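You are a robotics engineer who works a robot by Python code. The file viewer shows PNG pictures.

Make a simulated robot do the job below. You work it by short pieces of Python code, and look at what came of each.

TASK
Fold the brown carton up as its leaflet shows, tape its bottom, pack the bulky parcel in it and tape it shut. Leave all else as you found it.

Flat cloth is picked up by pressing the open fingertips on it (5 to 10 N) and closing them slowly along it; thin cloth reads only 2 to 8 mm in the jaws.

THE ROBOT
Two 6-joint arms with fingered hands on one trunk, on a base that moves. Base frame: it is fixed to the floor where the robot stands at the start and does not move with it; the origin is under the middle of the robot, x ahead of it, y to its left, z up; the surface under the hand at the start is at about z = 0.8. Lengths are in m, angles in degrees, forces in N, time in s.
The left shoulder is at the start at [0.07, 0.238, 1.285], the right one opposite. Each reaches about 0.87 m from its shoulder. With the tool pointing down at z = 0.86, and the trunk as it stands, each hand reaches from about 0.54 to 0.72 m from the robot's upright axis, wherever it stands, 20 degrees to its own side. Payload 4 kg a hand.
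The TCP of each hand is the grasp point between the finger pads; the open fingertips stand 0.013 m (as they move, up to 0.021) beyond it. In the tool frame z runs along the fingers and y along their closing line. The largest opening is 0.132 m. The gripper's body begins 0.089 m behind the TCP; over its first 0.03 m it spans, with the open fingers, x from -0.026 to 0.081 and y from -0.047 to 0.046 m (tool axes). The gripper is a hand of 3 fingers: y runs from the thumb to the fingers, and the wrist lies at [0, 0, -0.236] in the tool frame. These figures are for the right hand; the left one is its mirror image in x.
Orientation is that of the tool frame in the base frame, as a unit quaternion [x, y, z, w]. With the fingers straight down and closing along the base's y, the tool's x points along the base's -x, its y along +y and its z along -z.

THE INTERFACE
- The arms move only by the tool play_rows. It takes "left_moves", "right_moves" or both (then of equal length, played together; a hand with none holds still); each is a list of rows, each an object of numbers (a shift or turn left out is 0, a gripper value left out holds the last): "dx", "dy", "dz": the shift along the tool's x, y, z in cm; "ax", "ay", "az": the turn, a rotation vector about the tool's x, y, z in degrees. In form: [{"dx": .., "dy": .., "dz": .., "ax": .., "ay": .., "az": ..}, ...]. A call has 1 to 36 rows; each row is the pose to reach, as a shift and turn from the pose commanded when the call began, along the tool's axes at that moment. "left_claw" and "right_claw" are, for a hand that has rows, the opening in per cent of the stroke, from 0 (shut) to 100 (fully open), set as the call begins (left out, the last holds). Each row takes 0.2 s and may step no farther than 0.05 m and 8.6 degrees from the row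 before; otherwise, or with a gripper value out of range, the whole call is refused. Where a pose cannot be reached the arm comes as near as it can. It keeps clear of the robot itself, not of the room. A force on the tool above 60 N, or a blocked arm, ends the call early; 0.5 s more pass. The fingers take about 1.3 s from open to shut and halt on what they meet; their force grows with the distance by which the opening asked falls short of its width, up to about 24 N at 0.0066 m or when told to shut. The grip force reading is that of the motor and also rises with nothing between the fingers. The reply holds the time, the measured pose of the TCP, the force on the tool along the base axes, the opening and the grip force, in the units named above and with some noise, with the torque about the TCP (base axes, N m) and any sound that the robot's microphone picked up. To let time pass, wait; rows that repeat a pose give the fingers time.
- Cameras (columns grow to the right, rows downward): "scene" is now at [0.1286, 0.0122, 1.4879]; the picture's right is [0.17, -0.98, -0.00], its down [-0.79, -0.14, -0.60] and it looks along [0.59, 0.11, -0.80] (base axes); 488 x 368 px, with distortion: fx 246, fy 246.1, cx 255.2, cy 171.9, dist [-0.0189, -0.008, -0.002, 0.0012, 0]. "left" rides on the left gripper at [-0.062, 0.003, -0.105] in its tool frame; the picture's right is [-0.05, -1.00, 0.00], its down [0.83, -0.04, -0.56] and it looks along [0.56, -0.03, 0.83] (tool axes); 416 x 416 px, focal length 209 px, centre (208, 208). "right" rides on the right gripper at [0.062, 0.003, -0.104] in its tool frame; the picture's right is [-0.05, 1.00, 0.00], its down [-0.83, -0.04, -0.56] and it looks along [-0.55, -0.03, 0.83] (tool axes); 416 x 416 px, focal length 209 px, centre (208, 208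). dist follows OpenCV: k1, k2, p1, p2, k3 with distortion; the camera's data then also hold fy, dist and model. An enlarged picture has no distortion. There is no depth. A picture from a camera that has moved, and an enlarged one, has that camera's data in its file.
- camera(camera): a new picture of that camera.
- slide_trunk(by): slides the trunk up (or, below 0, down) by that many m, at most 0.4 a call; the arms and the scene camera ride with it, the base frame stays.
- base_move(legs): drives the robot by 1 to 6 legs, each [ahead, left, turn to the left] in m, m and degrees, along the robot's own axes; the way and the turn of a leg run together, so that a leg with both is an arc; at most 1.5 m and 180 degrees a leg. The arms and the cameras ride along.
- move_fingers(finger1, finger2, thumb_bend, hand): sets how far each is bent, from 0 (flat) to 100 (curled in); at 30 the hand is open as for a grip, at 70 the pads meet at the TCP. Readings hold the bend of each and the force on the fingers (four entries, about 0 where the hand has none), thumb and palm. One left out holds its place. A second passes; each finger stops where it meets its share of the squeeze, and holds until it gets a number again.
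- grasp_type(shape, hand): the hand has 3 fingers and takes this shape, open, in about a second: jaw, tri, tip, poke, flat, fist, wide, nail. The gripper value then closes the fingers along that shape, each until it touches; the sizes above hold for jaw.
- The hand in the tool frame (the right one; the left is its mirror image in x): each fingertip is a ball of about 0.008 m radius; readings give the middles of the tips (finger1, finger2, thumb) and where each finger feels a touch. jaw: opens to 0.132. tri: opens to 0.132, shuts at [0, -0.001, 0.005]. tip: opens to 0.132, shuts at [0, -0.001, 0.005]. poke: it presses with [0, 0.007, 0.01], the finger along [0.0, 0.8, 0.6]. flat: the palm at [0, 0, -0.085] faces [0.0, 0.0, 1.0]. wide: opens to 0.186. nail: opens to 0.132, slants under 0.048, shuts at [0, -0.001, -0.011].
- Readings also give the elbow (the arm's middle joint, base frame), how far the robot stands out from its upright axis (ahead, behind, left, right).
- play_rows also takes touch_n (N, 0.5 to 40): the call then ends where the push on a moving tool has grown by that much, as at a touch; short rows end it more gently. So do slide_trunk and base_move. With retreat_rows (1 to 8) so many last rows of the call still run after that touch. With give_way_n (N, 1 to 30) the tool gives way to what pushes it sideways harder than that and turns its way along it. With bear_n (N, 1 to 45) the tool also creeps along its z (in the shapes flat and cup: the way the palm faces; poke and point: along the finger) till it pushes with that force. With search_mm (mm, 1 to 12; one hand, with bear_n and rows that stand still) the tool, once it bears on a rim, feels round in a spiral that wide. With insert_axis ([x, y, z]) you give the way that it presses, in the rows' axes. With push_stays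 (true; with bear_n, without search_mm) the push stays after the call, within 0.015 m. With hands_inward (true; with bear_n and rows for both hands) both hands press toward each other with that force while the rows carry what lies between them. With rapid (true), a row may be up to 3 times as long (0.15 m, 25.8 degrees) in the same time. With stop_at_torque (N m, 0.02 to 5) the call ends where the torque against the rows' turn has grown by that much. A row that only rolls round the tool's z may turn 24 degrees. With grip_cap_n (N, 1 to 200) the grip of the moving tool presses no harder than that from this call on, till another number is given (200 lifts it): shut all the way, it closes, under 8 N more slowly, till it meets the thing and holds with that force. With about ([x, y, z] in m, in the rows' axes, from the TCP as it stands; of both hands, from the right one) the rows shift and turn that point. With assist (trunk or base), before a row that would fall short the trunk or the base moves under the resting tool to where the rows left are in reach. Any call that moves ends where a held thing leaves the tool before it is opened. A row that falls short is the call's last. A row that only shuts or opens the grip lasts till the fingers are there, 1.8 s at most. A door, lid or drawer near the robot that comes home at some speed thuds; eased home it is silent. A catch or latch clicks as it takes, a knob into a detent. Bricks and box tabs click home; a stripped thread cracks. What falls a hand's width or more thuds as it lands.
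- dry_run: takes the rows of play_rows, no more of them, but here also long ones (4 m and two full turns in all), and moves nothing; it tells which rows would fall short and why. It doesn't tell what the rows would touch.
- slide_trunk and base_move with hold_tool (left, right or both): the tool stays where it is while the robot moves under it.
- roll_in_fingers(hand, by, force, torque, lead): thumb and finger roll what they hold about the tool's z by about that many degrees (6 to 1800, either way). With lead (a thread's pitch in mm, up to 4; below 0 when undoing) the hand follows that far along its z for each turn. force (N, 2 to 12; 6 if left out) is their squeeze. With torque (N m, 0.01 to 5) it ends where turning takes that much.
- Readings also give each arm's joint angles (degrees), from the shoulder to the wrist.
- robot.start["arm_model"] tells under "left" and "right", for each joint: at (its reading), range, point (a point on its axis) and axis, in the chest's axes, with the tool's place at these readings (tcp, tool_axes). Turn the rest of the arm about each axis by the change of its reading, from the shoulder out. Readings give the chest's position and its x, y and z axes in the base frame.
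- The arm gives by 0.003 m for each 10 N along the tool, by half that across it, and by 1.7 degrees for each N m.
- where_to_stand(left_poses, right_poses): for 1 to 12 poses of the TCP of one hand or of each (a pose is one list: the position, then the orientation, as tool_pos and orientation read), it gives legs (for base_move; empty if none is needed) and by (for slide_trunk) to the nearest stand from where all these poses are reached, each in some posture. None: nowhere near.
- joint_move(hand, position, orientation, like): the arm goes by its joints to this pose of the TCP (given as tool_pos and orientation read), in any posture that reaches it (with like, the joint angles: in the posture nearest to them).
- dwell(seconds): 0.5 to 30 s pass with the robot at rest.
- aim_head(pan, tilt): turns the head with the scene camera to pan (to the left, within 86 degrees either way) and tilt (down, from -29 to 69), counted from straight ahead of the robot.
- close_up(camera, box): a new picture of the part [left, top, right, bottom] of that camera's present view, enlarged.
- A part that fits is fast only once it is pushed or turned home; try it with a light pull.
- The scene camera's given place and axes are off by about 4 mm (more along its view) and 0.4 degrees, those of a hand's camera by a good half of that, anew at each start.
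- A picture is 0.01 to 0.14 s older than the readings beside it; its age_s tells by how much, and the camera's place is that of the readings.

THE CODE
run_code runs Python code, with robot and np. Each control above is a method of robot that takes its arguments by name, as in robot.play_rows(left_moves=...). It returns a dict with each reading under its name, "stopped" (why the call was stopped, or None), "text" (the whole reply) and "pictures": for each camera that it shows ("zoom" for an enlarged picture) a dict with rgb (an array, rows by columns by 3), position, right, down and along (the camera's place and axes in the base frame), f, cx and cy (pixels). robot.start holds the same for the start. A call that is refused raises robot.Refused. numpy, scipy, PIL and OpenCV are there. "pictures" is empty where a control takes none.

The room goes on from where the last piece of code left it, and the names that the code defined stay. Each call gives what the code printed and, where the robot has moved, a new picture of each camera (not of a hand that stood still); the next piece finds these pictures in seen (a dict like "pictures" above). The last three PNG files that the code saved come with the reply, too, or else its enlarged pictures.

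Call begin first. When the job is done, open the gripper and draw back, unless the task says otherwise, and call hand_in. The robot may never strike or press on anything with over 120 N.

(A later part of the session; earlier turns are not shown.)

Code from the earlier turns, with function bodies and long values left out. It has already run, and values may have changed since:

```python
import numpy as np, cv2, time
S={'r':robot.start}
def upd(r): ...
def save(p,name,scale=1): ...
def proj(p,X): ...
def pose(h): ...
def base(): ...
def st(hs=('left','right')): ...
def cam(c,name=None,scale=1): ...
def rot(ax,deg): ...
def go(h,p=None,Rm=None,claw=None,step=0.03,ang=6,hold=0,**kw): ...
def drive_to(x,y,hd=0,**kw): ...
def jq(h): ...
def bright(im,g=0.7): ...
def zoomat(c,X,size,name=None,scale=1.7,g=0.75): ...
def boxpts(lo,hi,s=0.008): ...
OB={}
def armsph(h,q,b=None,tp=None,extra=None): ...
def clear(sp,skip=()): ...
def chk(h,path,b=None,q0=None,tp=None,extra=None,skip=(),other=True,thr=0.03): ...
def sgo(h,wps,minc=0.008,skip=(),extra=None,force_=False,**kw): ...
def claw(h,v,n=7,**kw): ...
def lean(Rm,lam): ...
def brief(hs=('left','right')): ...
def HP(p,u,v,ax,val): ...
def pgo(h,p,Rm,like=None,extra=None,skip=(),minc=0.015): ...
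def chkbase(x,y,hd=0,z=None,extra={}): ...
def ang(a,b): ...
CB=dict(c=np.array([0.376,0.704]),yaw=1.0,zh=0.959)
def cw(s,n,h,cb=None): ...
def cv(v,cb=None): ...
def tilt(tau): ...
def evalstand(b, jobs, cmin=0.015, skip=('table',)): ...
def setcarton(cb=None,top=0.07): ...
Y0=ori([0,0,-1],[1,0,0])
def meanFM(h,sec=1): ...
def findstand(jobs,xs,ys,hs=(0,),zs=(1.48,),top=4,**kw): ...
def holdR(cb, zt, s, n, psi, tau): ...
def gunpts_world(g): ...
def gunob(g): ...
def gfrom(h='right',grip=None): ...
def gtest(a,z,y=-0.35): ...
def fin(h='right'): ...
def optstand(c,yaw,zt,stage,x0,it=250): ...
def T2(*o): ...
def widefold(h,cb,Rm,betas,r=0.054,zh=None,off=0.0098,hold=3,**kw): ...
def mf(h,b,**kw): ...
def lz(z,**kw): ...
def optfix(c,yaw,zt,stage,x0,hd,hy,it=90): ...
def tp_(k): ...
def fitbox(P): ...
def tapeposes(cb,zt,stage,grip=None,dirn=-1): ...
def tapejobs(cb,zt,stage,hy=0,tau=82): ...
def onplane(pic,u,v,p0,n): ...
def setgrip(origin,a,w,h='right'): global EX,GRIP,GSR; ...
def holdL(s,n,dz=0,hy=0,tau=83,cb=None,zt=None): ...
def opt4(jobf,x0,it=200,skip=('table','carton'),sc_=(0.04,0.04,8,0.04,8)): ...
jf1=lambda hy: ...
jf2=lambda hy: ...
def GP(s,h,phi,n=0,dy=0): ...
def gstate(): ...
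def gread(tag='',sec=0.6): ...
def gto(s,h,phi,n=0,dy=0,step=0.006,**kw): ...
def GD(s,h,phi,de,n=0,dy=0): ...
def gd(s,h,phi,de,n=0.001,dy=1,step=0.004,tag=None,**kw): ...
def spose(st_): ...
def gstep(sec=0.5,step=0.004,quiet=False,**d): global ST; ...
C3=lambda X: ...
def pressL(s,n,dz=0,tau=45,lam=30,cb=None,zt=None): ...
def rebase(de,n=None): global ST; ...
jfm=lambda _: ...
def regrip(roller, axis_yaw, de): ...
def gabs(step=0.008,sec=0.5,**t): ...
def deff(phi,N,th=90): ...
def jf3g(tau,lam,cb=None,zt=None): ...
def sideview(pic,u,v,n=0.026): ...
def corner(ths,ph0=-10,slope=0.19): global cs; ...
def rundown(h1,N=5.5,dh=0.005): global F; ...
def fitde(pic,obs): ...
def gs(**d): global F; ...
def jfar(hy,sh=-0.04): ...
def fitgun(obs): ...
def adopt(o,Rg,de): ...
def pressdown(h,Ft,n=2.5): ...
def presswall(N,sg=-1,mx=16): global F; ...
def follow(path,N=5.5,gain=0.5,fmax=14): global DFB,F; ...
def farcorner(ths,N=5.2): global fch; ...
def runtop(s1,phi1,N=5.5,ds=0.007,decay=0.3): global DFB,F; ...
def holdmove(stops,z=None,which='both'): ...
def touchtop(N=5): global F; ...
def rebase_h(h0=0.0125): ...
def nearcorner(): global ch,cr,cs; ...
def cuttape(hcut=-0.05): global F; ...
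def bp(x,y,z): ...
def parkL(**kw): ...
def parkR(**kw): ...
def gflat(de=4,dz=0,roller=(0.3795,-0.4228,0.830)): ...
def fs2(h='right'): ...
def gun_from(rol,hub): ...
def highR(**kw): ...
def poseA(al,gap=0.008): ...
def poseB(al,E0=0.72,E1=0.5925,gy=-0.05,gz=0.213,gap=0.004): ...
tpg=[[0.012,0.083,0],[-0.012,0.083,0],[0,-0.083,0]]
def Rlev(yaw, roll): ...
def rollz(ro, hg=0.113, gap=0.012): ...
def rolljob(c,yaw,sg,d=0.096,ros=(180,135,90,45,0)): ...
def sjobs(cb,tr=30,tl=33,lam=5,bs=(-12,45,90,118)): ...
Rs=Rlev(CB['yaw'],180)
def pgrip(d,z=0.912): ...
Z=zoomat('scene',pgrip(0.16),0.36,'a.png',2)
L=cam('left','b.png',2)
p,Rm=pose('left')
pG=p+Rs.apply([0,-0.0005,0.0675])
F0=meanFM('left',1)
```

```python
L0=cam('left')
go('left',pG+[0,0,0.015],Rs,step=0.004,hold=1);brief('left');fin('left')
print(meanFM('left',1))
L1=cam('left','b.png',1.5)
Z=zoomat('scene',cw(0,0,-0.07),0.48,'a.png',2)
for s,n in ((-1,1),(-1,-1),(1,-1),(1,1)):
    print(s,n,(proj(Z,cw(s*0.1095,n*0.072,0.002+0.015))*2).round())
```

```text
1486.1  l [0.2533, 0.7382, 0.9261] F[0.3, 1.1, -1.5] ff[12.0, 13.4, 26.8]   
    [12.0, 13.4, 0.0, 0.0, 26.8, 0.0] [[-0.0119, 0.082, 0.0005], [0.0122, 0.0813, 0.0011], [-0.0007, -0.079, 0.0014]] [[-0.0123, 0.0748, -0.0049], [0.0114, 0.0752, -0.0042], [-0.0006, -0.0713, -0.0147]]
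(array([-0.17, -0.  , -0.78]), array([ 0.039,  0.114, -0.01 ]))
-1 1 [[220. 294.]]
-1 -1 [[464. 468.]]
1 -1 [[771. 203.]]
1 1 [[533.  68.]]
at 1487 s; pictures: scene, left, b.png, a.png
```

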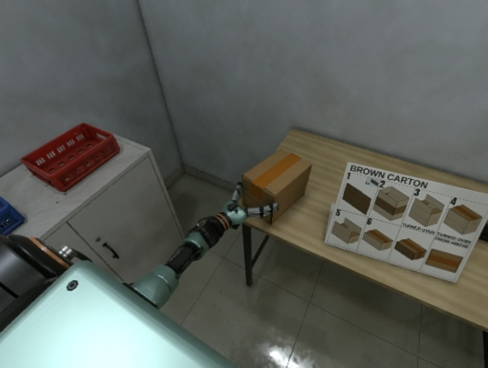

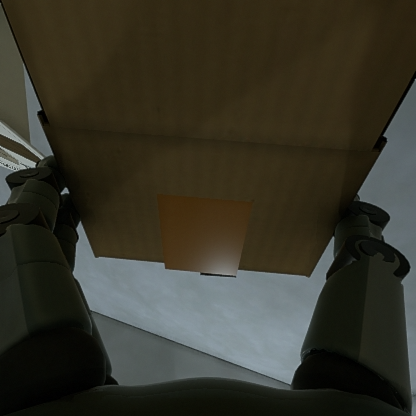

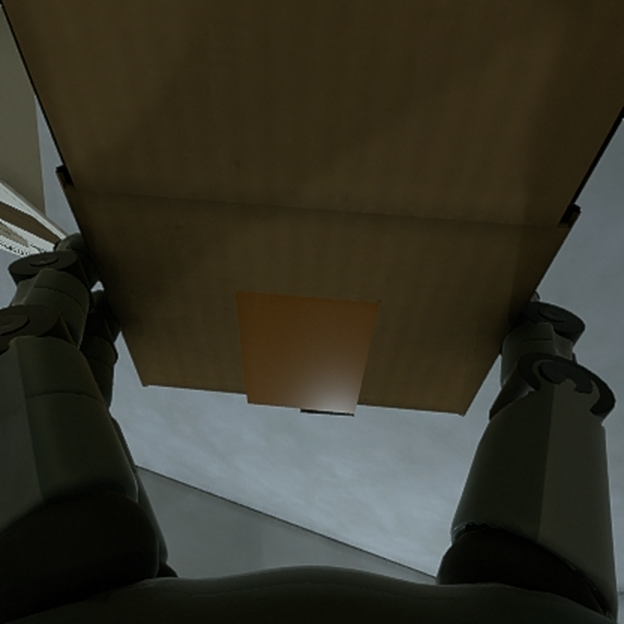

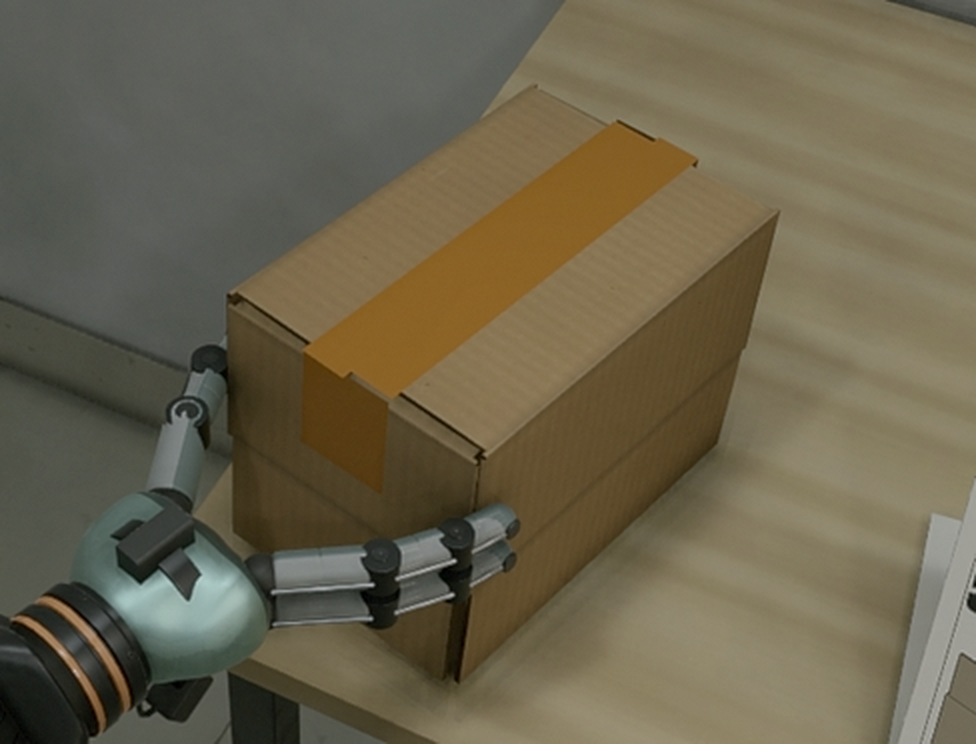

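```python
go('left',pG+[0,0,0.035],Rs,step=0.005,hold=1);brief('left');fin('left')
print(meanFM('left',1))
L2=cam('left')
print(meanFM('left',2))
L3=cam('left')
save(np.hstack([bright(x['rgb'],0.6)[90:300] for x in (L0,L1,L2,L3)][:2]),'a.png',1.6)
save(np.hstack([bright(x['rgb'],0.6)[90:300] for x in (L2,L3)]),'b.png',1.6)
Z=zoomat('scene',cw(0,0,-0.07),0.48,'c.png',2)
```

```text
1488.4  l [0.2518, 0.7365, 0.947] F[-0.1, 0.5, -1.2] ff[11.9, 13.5, 26.7]   
    [11.9, 13.5, 0.0, 0.0, 26.7, 0.0] [[-0.0119, 0.082, 0.0005], [0.0122, 0.0813, 0.0011], [-0.0007, -0.079, 0.0014]] [[-0.0124, 0.0747, -0.0059], [0.0108, 0.0748, -0.0039], [0.0, -0.0713, -0.0142]]
(array([-0.25, -0.07, -0.9 ]), array([0.017, 0.113, 0.02 ]))
(array([-0.23, -0.14, -0.98]), array([0.015, 0.059, 0.   ]))
at 1491 s; pictures: scene, left, a.png, b.png, c.png
```

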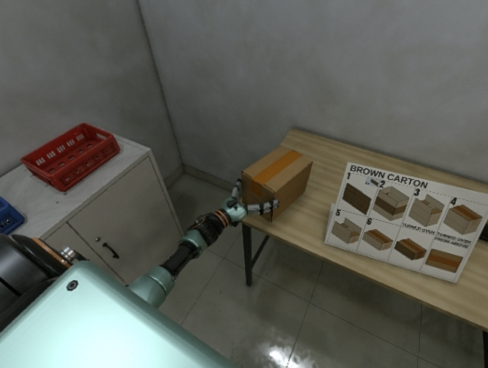

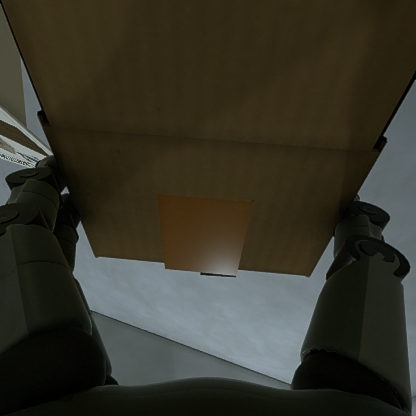

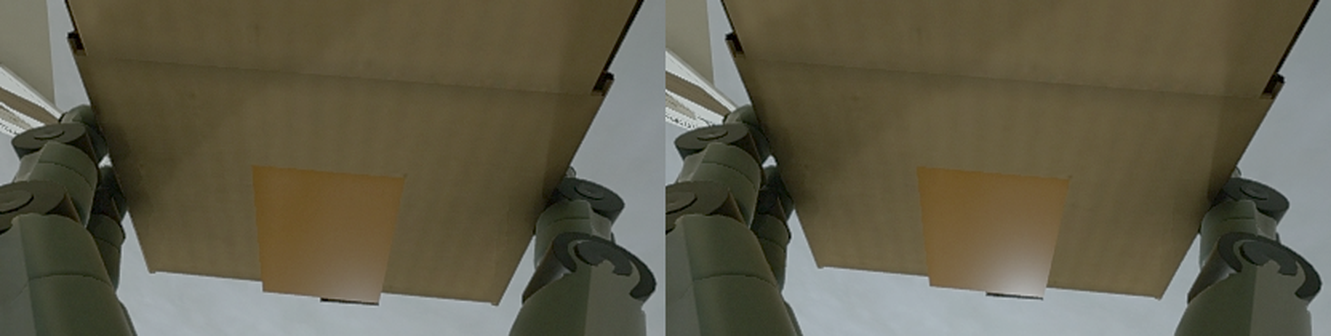

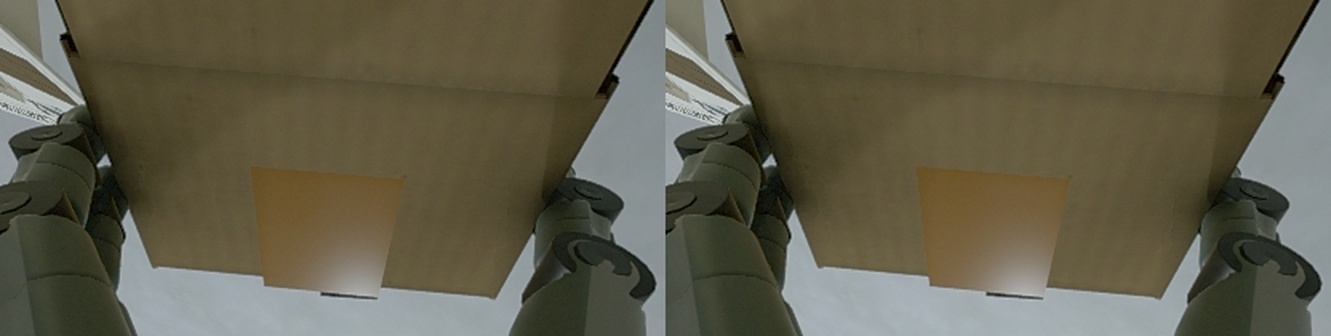

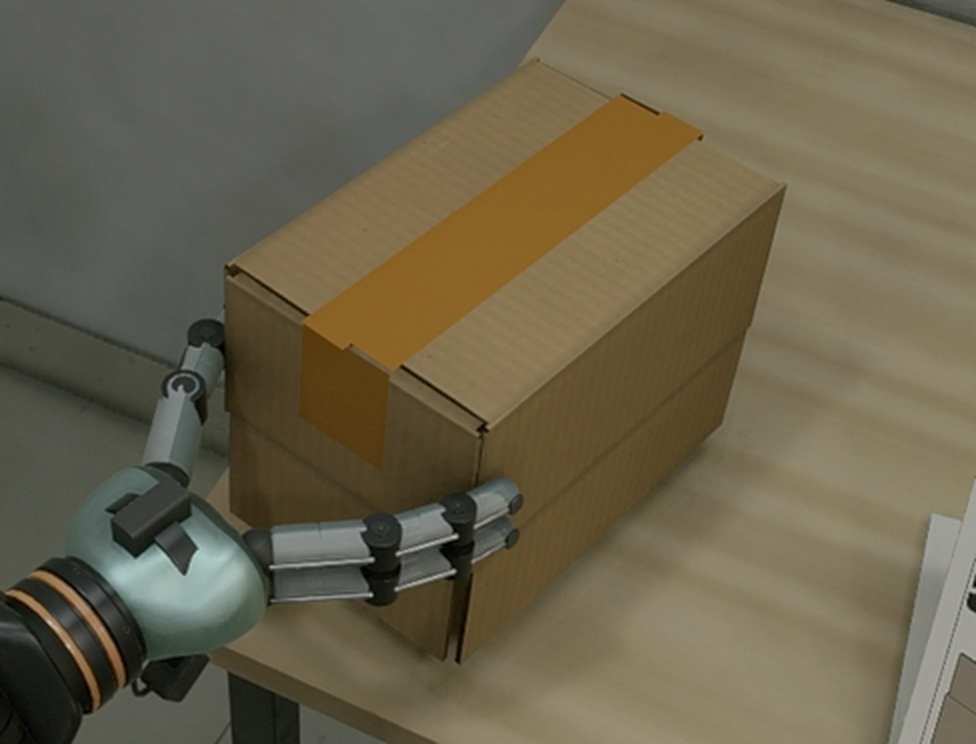

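```python
YW=CB['yaw']
def cpts():  # carton points in tool frame (left hand): x: -0.113(flap tips)..0.05(bottom)
    P=boxpts((-0.113,-0.075,-0.014),(0.05,0.075,0.212),0.03);P2=P.copy();P2[:,0]=-0.063-P2[:,0]
    P=np.vstack([P,P2]);return np.c_[P,np.full(len(P),0.004)]
CEX=cpts()
def rp(ro,gap=0.03): 
    return (np.array([pG[0],pG[1]+0.012,rollz(ro,gap=gap)]),Rlev(YW,ro))
OBc=OB.pop('carton')
wps=[rp(ro) for ro in range(175,85,-5)]
print(chk('left',[rp(ro) for ro in range(180,-5,-10)],extra=CEX,thr=0.06))
sgo('left',wps,extra=CEX,step=0.01,ang=5);st('left');fin('left')
Z=zoomat('scene',cw(0,0,-0.07),0.48,'c.png',2)
```

```text
{'err': np.float64(0.0002), 'marg': np.float64(36.1), 'q': [11.0, 13.0, 0.0, 44.0, -27.0, 42.0, 124.0], 'near': {'table': 0.017}}
near {'table': 0.017}
t 1495.7 stopped None base [-0.369, 0.445, -0.1] chest z 1.3808
  left [0.2508, 0.747, 0.9062] x [0.28, 0.96, 0.0] y [-0.0, -0.0, 1.0] z [0.96, -0.28, 0.0] F [1.0, -0.4, -0.9] M [-0.0, 0.1, 0.0] gap 0.1463 gf 24.2 ff [11.5, 13.2, 0.1, 0.0, 27.3, 0.0] J [5.0, 14.4, 0.0, 57.0, -29.2, 36.0, 39.2]
    [11.5, 13.2, 0.1, 0.0, 27.3, 0.0] [[-0.0119, 0.082, 0.0005], [0.0122, 0.0813, 0.0011], [-0.0007, -0.079, 0.0014]] [[-0.0117, 0.0746, -0.0031], [0.0111, 0.0756, -0.0039], [-0.0001, -0.0705, -0.0139]]
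at 1496 s; pictures: scene, left, c.png
```

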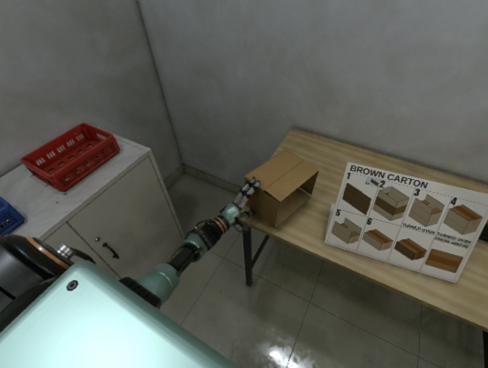

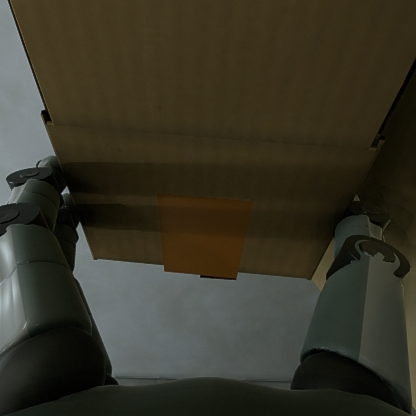

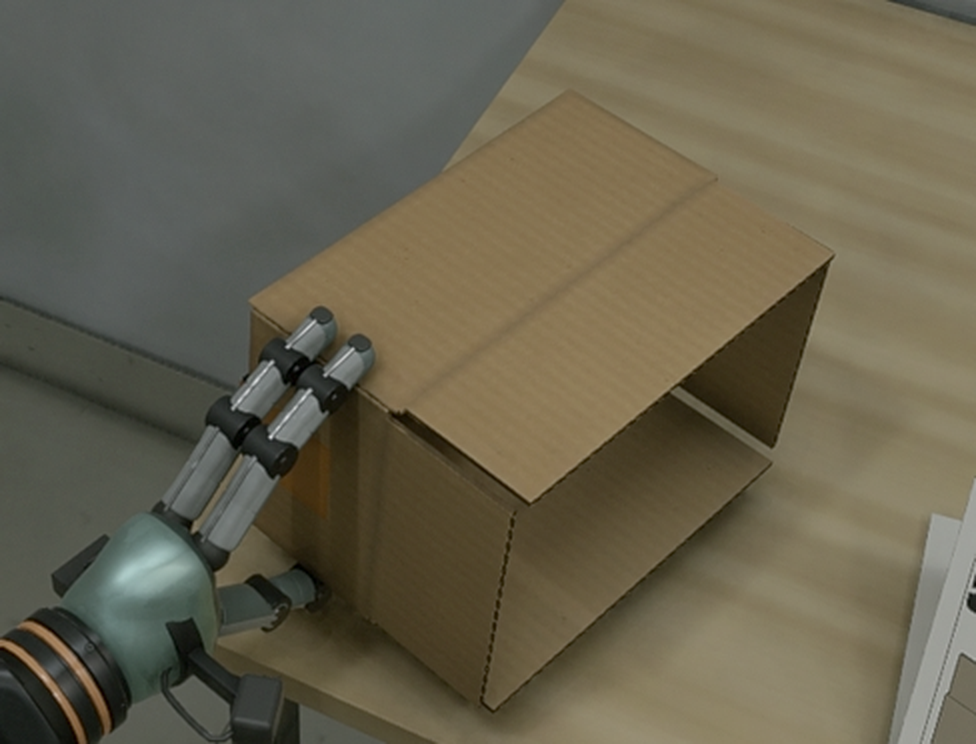

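```python
wps=[rp(ro,0.032) for ro in range(85,-5,-5)]
sgo('left',wps,extra=CEX,step=0.01,ang=5);st('left');fin('left')
Z=zoomat('scene',cw(0,0,-0.07),0.48,'c.png',2)
def yawjob(yw,c,z=0.875,d=0.0985): return (np.array([c[0],c[1],z])-rot([0,0,1],yw).apply([d,0,0]),Rlev(yw,0))
CF=np.array([0.32,0.715])
for b in ((-0.369,0.445,0,1.38),(-0.28,0.5,0,1.34),(-0.2,0.55,0,1.32),(-0.15,0.55,0,1.28),(-0.09,0.55,0,1.25),(-0.09,0.62,-15,1.25),(-0.12,0.72,-20,1.28)):
    row=[]
    for yw in (-15,-30,-45,-60,-75,-90,-100):
        sc,info=evalstand(b,[('left',[yawjob(yw,CF),yawjob(yw,CF,0.85)],[5,20,0,55,-50,70,135],tpg,None)]);row.append(round(sc))
    print(b,row,chkbase(*b))
```

```text
near {'table': 0.024}
t 1499.9 stopped None base [-0.369, 0.445, -0.1] chest z 1.3808
  left [0.2537, 0.7501, 0.8821] x [0.0, 0.0, -1.0] y [0.27, 0.96, 0.0] z [0.96, -0.27, 0.0] F [0.4, 0.1, -0.3] M [0.07, 0.04, -0.02] gap 0.1445 gf 23.6 ff [10.7, 13.6, 0.1, 0.0, 25.7, 0.1] J [9.3, 13.4, 0.0, 46.3, -26.5, 41.7, 124.3]
    [10.7, 13.6, 0.1, 0.0, 25.7, 0.1] [[-0.0124, 0.0817, 0.0006], [0.0115, 0.0805, 0.0016], [-0.0007, -0.079, 0.0014]] [[-0.0112, 0.0752, -0.0037], [0.0122, 0.0749, -0.0045], [0.0004, -0.0727, -0.0143]]
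(-0.369, 0.445, 0, 1.38) [26, -99, -99, -99, -99, -99, -99] {}
(-0.28, 0.5, 0, 1.34) [21, 31, 24, -99, -99, -99, -99] {'left:table': -0.006}
(-0.2, 0.55, 0, 1.32) [12, 29, 24, 18, -99, -99, -99] {'left:table': -0.002}
(-0.15, 0.55, 0, 1.28) [13, 25, 26, 16, 12, -99, -99] {'left:table': -0.046}
(-0.09, 0.55, 0, 1.25) [10, 14, 21, 23, 12, 8, -99] {'left:table': -0.068}
(-0.09, 0.62, -15, 1.25) [-9, 4, 7, 13, 26, 18, 13] {'left:table': -0.106}
(-0.12, 0.72, -20, 1.28) [-99, -4, 17, 23, 25, 15, 12] {'left:table': -0.047}
at 1500 s; pictures: scene, left, c.png
```

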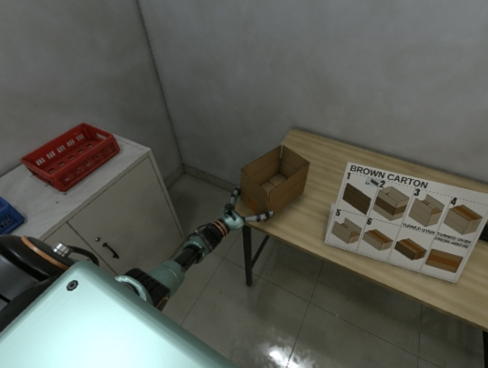

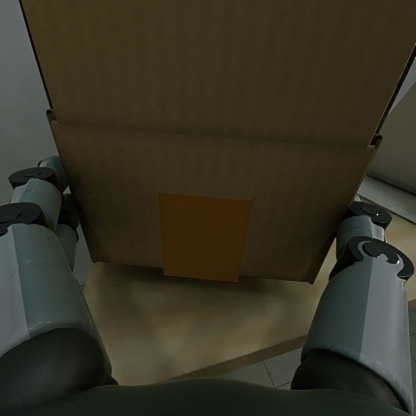

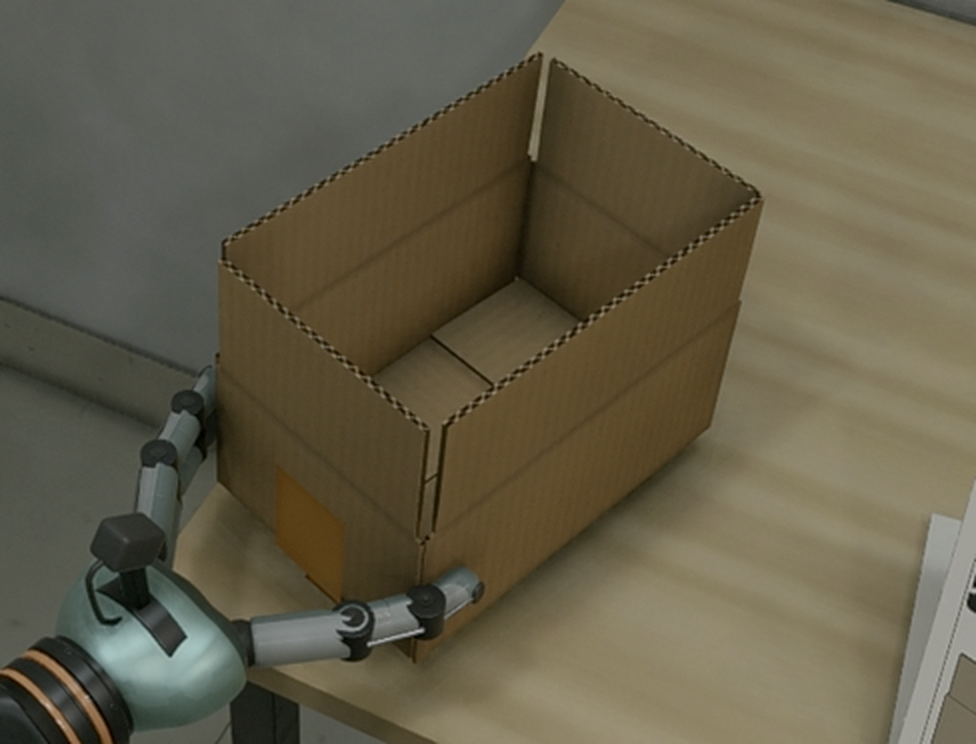

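```python
holdmove([(-0.21,0.54,0)],1.33,which='left')
c0=(pose('left')[0]+pose('left')[1].apply([0,0,0.0985]))[:2]
wps=[yawjob(YW+(-55-YW)*k,c0+(CF+[0.01,0]-c0)*k,0.882) for k in np.linspace(0.1,1,10)]
sgo('left',wps,extra=CEX,step=0.012,ang=4);st('left');fin('left')
```

```text
[-0.212  0.539  0.1  ] 1.3338 None {'left': [-0.0055, -0.0027, 0.0005]}
near {'table': 0.028}
t 1508.3 stopped None base [-0.212, 0.539, 0.1] chest z 1.3318
  left [0.274, 0.7978, 0.8812] x [-0.0, 0.0, -1.0] y [0.82, 0.57, -0.0] z [0.57, -0.82, -0.01] F [-0.2, 0.6, -1.2] M [0.07, 0.01, -0.01] gap 0.1453 gf 24.1 ff [9.9, 14.4, 0.0, 0.0, 25.6, 0.0] J [-2.5, 26.1, 0.0, 63.9, -50.7, 69.6, 152.5]
    [9.9, 14.4, 0.0, 0.0, 25.6, 0.0] [[-0.0124, 0.0817, 0.0006], [0.0117, 0.0819, 0.0007], [0.0001, -0.0773, 0.0012]] [[-0.0109, 0.0758, -0.0031], [0.013, 0.0747, -0.004], [0.0008, -0.0718, -0.0148]]
at 1508 s; pictures: scene, right, left
```

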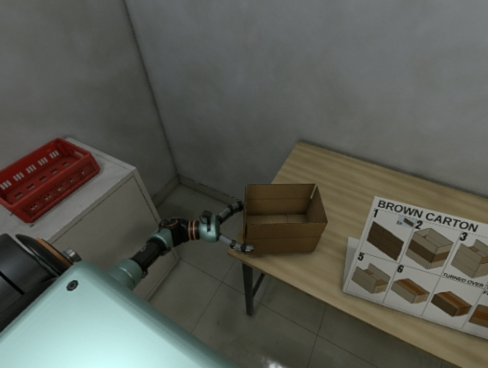

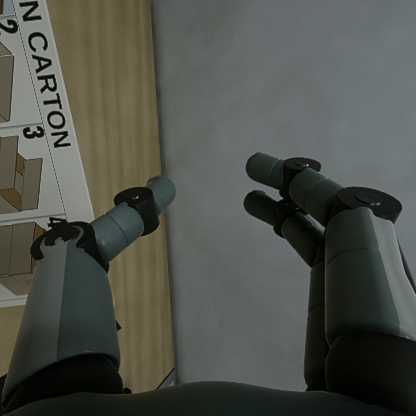

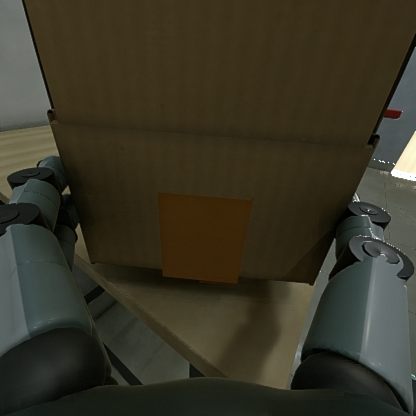

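```python
def rightclear(b):
    return {k:round(v,3) for k,v in clear(armsph('right',jq('right'),b)).items() if v<0.08}
for b in ((-0.13,0.64,-10,1.28),(-0.11,0.62,-10,1.28),(-0.12,0.66,-15,1.28),(-0.12,0.72,-20,1.28),(-0.10,0.68,-15,1.28),(-0.10,0.62,-8,1.26)):
    row=[]
    for yw,z,d in ((-55,0.88,0.0985),(-90,0.88,0.0985),(-90,0.85,0.0985),(-90,0.85,0.135),(-90,0.95,0.135)):
        sc,info=evalstand(b,[('left',[yawjob(yw,CF,z,d)],[5,20,0,55,-50,70,135],tpg,None)]);row.append(round(sc))
    sc,_=evalstand((b[0],b[1],0,1.33),[('left',[pose('left')],jq('left'),tpg,None)])
    print(b,row,round(sc),rightclear(b),rightclear((b[0],b[1],0,1.33)))
```

```text
(-0.13, 0.64, -10, 1.28) [28, 11, 16, 16, 6] 19 {} {}
(-0.11, 0.62, -10, 1.28) [24, 13, 17, 15, 9] 22 {} {}
(-0.12, 0.66, -15, 1.28) [22, 14, 18, 20, 14] 19 {} {}
(-0.12, 0.72, -20, 1.28) [20, 15, 18, 20, 18] 17 {} {}
(-0.1, 0.68, -15, 1.28) [20, 14, 17, 20, 15] 20 {} {}
(-0.1, 0.62, -8, 1.26) [22, 9, 13, 16, 7] 23 {} {}
at 1508 s; pictures: none, as the robot has not moved
```

```python
holdmove([(-0.125,0.70,-18)],1.28,which='left')
wps=[yawjob(-55+(-90+55)*k,CF+np.array([0.01,0])*(1-k),0.882) for k in np.linspace(0.1,1,10)]
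sgo('left',wps,extra=CEX,step=0.012,ang=4,hold=1);st('left');fin('left')
upd(robot.aim_head(pan=20,tilt=50))
Z=zoomat('scene',[0.32,0.715,0.89],0.48,'c.png',2)
```

```text
[ -0.125   0.701 -18.2  ] 1.2819 None {'left': [0.0014, -0.0019, 0.0002]}
near {'table': 0.028}
t 1519.4 stopped None base [-0.125, 0.701, -18.2] chest z 1.2816
  left [0.3194, 0.8124, 0.8818] x [-0.0, -0.0, -1.0] y [1.0, 0.0, -0.0] z [0.0, -1.0, 0.0] F [-0.7, 0.5, -0.7] M [0.09, -0.06, 0.03] gap 0.1459 gf 24.1 ff [8.1, 16.3, 0.0, 0.0, 25.8, 0.0] J [-15.1, 35.7, 0.0, 81.3, -47.4, 78.0, 157.3]
    [8.1, 16.3, 0.0, 0.0, 25.8, 0.0] [[-0.0108, 0.0822, 0.0018], [0.0117, 0.0819, 0.0007], [0.0001, -0.0773, 0.0012]] [[-0.0116, 0.0754, -0.0025], [0.0124, 0.0755, -0.0037], [0.0, -0.071, -0.0137]]
at 1521 s; pictures: scene, right, left, c.png
```

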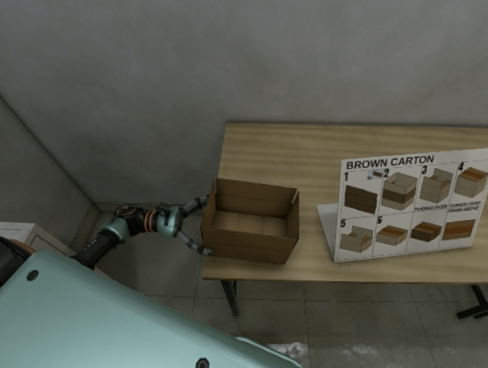

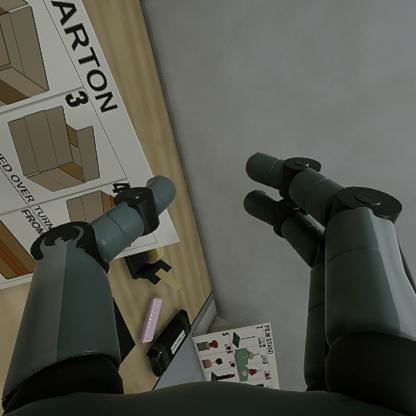

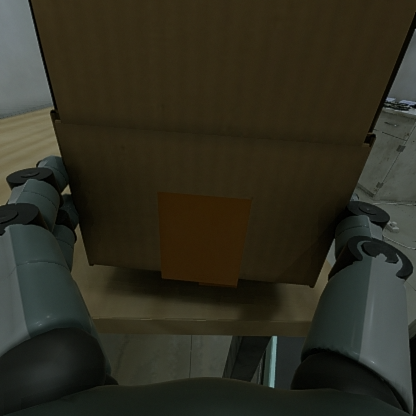

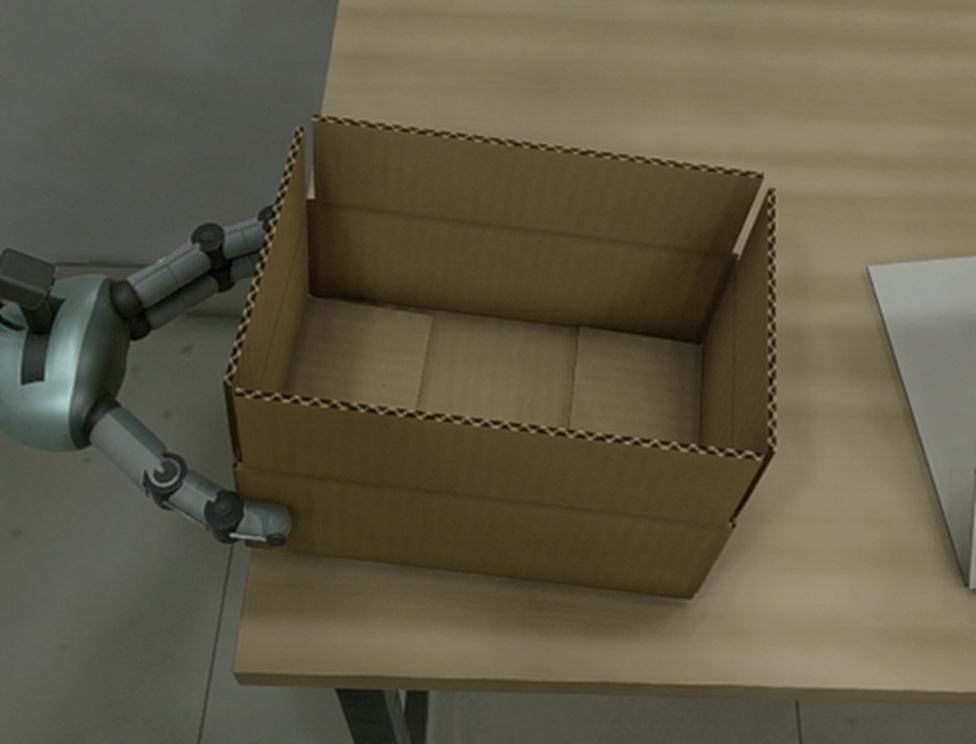

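```python
pY,RY=yawjob(-90,CF,0.858)
go('left',pY,RY,step=0.004,touch_n=4);brief('left')
go('left',pY-[0,0,0.012],RY,step=0.001,touch_n=3);brief('left');print(meanFM('left',0.6))
```

```text
1522.1  l [0.3206, 0.8135, 0.8592] F[-0.0, 0.2, 0.1] ff[7.8, 16.9, 25.7]   
1524.8  l [0.3203, 0.8125, 0.8525] F[-0.0, -0.1, 0.3] ff[7.7, 16.9, 25.8]  stopped in row 11 (left hand): the force on the tool changed by as muc 
(array([0.12, 0.11, 0.09]), array([-0.065, -0.048,  0.02 ]))
at 1525 s; pictures: scene, left
```

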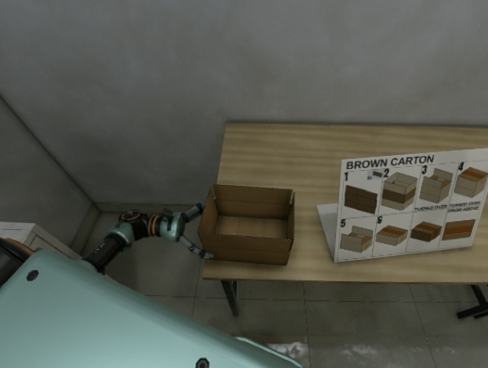

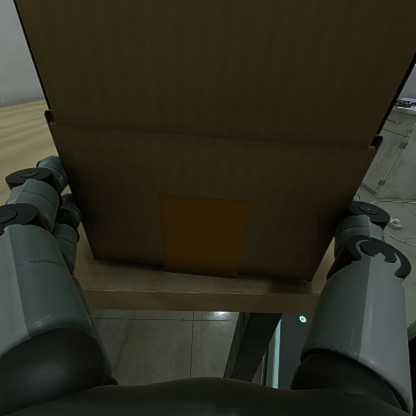

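```python
claw('left',100,6,grip_cap_n=200);brief('left');fin('left')
p,Rm=pose('left')
go('left',p+[0,0.04,0.002],RY,step=0.008);brief('left')
sgo('left',[(p+[-0.01,0.05,0.10],RY)],step=0.02);st('left')
Z=zoomat('scene',[0.32,0.715,0.89],0.42,'c.png',2)
```

```text
1527.7  l [0.3218, 0.814, 0.851] F[-0.5, 0.1, 0.2] ff[0.1, 0.1, 0.0]   
    [0.1, 0.1, 0.0, 0.0, 0.0, 0.0] [[-0.012, 0.1019, -0.0124], [0.0119, 0.103, -0.0129], [0.0001, -0.1009, -0.0163]] None
1530.0  l [0.319, 0.8525, 0.853] F[-0.3, 0.3, 0.5] ff[0.1, 0.0, 0.0]   
t 1531.5 stopped None base [-0.125, 0.701, -18.2] chest z 1.2816
  left [0.3133, 0.8638, 0.952] x [-0.0, -0.0, -1.0] y [1.0, 0.0, -0.0] z [0.0, -1.0, 0.0] F [0.3, 1.3, 0.4] M [0.03, -0.0, 0.01] gap 0.1852 gf 0.0 ff [0.0, 0.1, 0.0, 0.1, 0.0, 0.1] J [-27.0, 55.3, 0.0, 91.9, -26.3, 71.9, 152.6]
at 1531 s; pictures: scene, left, c.png
```

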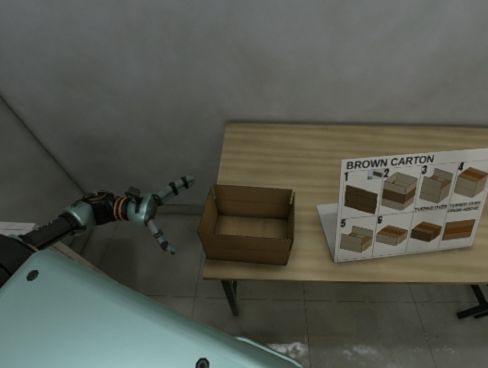

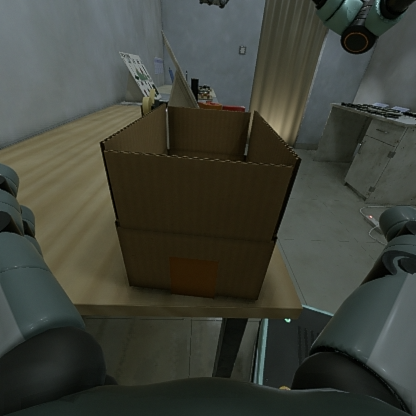

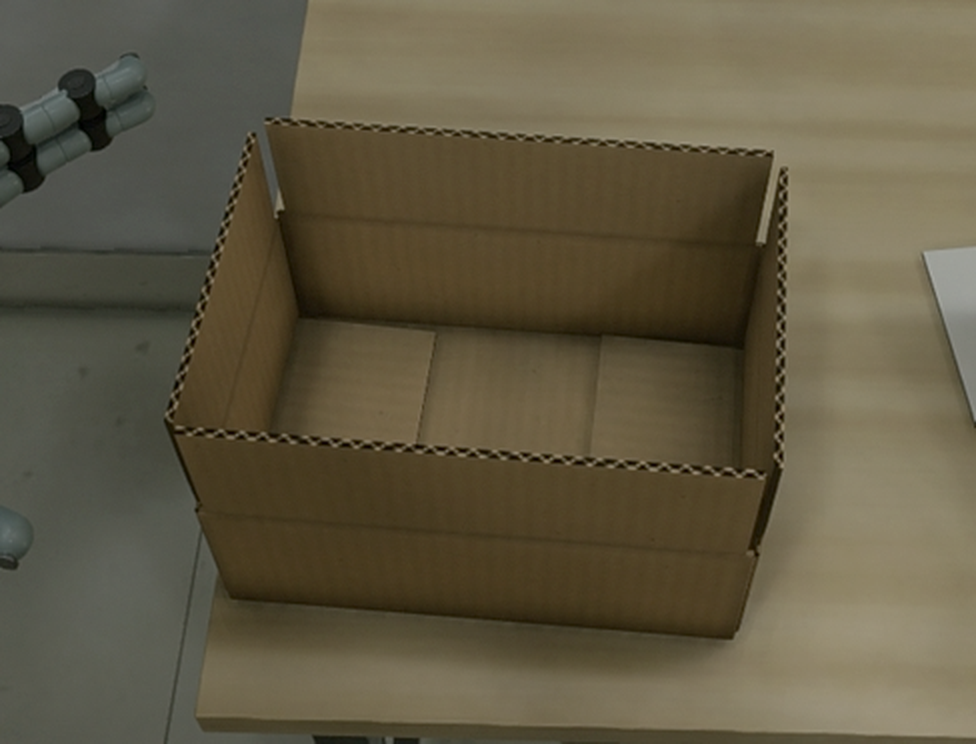

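```python
nb=[HP(Z,u,v,2,0.801) for u,v in ((232,598),(733,638))];print('bottom near',nb,ang(nb[1],nb[0]))
for u,v in ((197,510),(757,553),(176,432),(766,476)): print(onplane(Z,u,v,nb[0],np.cross(nb[1]-nb[0],[0,0,1])).round(4))
P=[HP(Z,u,v,2,0.962) for u,v in ((766,474),(772,153),(266,120),(176,430))];print(np.array(P))
print(np.array([HP(Z,u,v,2,0.962) for u,v in ((252,135),(169,420),(784,170),(779,462))]))
CB={'c':np.array(P)[:,:2].mean(0),'yaw':90.0,'zh':0.893};setcarton(CB,0.07);print(CB)
sgo('left',[(pose('left')[0]+[-0.03,0.01,0.14],RY)],step=0.02);st('left')
print(chkbase(-0.30,0.62,-18,1.42))
```

```text
bottom near [array([0.2529, 0.829 , 0.801 ]), array([0.2419, 0.6087, 0.801 ])] (np.float64(87.1), np.float64(0.2206))
[0.2529 0.8288 0.8952]
[0.2419 0.6084 0.8952]
[0.2527 0.8249 0.9642]
[0.2421 0.6127 0.9641]
[[0.2438 0.6123 0.962 ]
 [0.3851 0.6006 0.962 ]
 [0.3961 0.8126 0.962 ]
 [0.2546 0.8257 0.962 ]]
[[0.3881 0.8174 0.962 ]
 [0.2584 0.8289 0.962 ]
 [0.3767 0.5962 0.962 ]
 [0.2485 0.6073 0.962 ]]
{'c': array([0.3199, 0.7128]), 'yaw': 90.0, 'zh': 0.893}
DRY left hand would fall short: row 2, 3 (row 2: the arm can't take that pose from this posture; short by 0.039 m and 0.0 degrees; the last pose is in reach with the trunk moved by 0.1 m; with assist the robot looks for a place from which the rows are in reach)
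{'err': np.float64(0.0964), 'marg': np.float64(19.8), 'q': [-38.0, 80.0, 0.0, 111.0, 8.0, 50.0, 134.0], 'near': {}}
Traceback (most recent call last):
  File "code265", line 6, in <module>
    sgo('left',[(pose('left')[0]+[-0.03,0.01,0.14],RY)],step=0.02);st('left')
    ~~~^^^^^^^^^^^^^^^^^^^^^^^^^^^^^^^^^^^^^^^^^^^^^^^^^^^^^^^^^^^
  File "code20", line 59, in sgo
    if not force_ and (bad or not ok(h,wps)): print(c); raise RuntimeError('not safe / reachable')
                                                        ^^^^^^^^^^^^^^^^^^^^^^^^^^^^^^^^^^^^^^^^^^
RuntimeError: not safe / reachable
at 1531 s; pictures: scene
```

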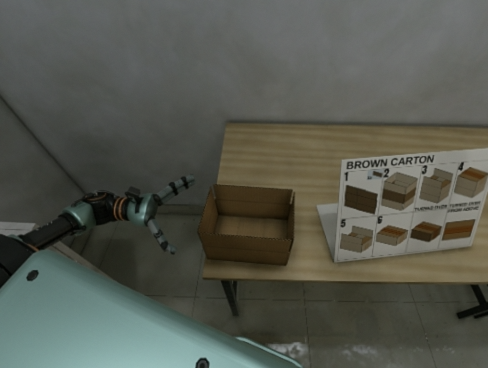

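```python
CB={'c':np.array([0.3202,0.7135]),'yaw':86.5,'zh':0.894};setcarton(CB,0.07)
print(chkbase(*base(),1.48))
upd(robot.slide_trunk(by=1.48-S['r']['chest position'][2]));st('left')
print(chkbase(-0.40,0.60,-18))
drive_to(-0.40,0.60,0);st('left')
upd(robot.grasp_type(shape='jaw',hand='left'))
pk=(bp(0.58,0.32,1.2),rot([0,0,1],base()[2])*lean(tilt(-30)*Y0,35))
pgo('left',*pk,like=[14,45,0,100,73,-75,0]);st()
```

```text
{}
t 1534.5 stopped None base [-0.125, 0.701, -18.2] chest z 1.4804
  left [0.3141, 0.8627, 1.1498] x [-0.0, -0.0, -1.0] y [1.0, 0.0, -0.0] z [0.0, -1.0, 0.0] F [-0.3, 0.7, -0.9] M [0.0, -0.02, 0.03] gap 0.1852 gf 0.0 ff [0.0, 0.1, 0.0, 0.0, 0.0, 0.1] J [-27.0, 55.1, 0.0, 91.7, -26.3, 72.0, 152.6]
{}
t 1537.8 stopped None base [-0.402, 0.601, -0.3] chest z 1.4805
  left [-0.0358, 0.8937, 1.1498] x [-0.0, -0.0, -1.0] y [0.95, 0.31, -0.0] z [0.31, -0.95, 0.0] F [-0.1, 0.0, -0.1] M [-0.01, 0.02, 0.01] gap 0.1852 gf 0.1 ff [0.0, 0.0, 0.0, 0.0, 0.0, 0.1] J [-27.1, 55.2, 0.0, 91.8, -26.3, 72.0, 152.5]
t 1544.2 stopped None base [-0.402, 0.601, -0.3] chest z 1.4802
  left [0.1803, 0.9179, 1.2002] x [0.29, 0.87, -0.41] y [0.82, -0.01, 0.57] z [0.49, -0.5, -0.71] F [-0.6, -0.2, 0.9] M [0.03, 0.03, 0.04] gap 0.1317 gf 0.0 ff [0.1, 0.1, 0.0, 0.0, 0.0, 0.0] J [16.0, 42.8, 0.0, 100.6, 71.5, -76.8, 0.5]
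  right [0.2144, 0.2638, 1.3942] x [-0.44, 0.87, 0.23] y [0.47, -0.0, 0.88] z [0.77, 0.5, -0.4] F [0.9, -0.2, -0.1] M [0.03, -0.0, 0.03] gap 0.0386 gf 0.1 ff [0.1, 0.1, 0.1, 0.1, 0.1, 0.0] J [22.6, 59.1, 0.0, 107.6, 84.2, -56.5, -1.4]
at 1544 s; pictures: scene, right, left
```

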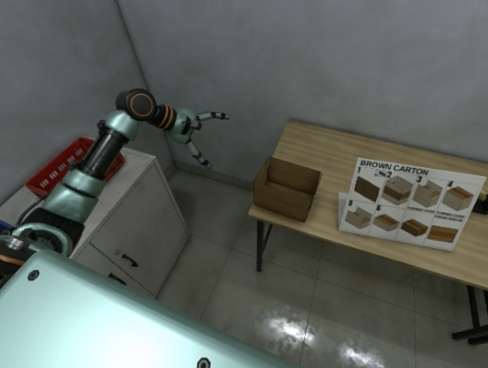

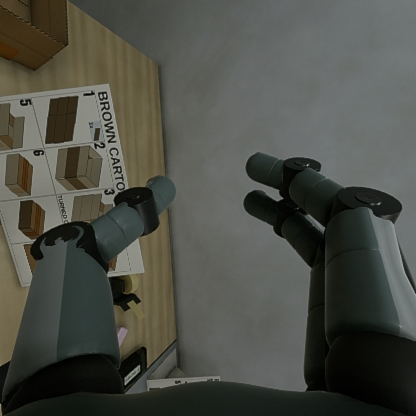

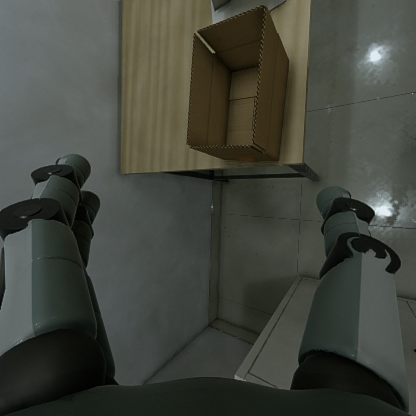

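```python
claw('left',67,5);p,Rm=pose('left');print(S['r']['left_finger_gap'],S['r']['left_fingertips'])
upd(robot.aim_head(pan=25,tilt=25))
Z=zoomat('scene',p+Rm.apply([0,0,-0.04]),0.26,'a.png',2)
print(Rm.inv().apply(Z['along']))
drive_to(-0.33,0.10,0)
upd(robot.aim_head(pan=42,tilt=38))
Z2=zoomat('scene',[0.32,0.62,0.87],0.3,'b.png',2,0.6)
upd(robot.aim_head(pan=10,tilt=38))
Z3=zoomat('scene',[0.37,0.28,0.93],0.5,'c.png',2.2,0.8)
pH,RH=p,Rm
```

```text
0.0885 [[-0.0118, 0.0513, 0.0061], [0.012, 0.0519, 0.0061], [0.0001, -0.0537, 0.0042]]
[0.74341124 0.4252526  0.51630253]
at 1554 s; pictures: scene, right, left, a.png, b.png, c.png
```

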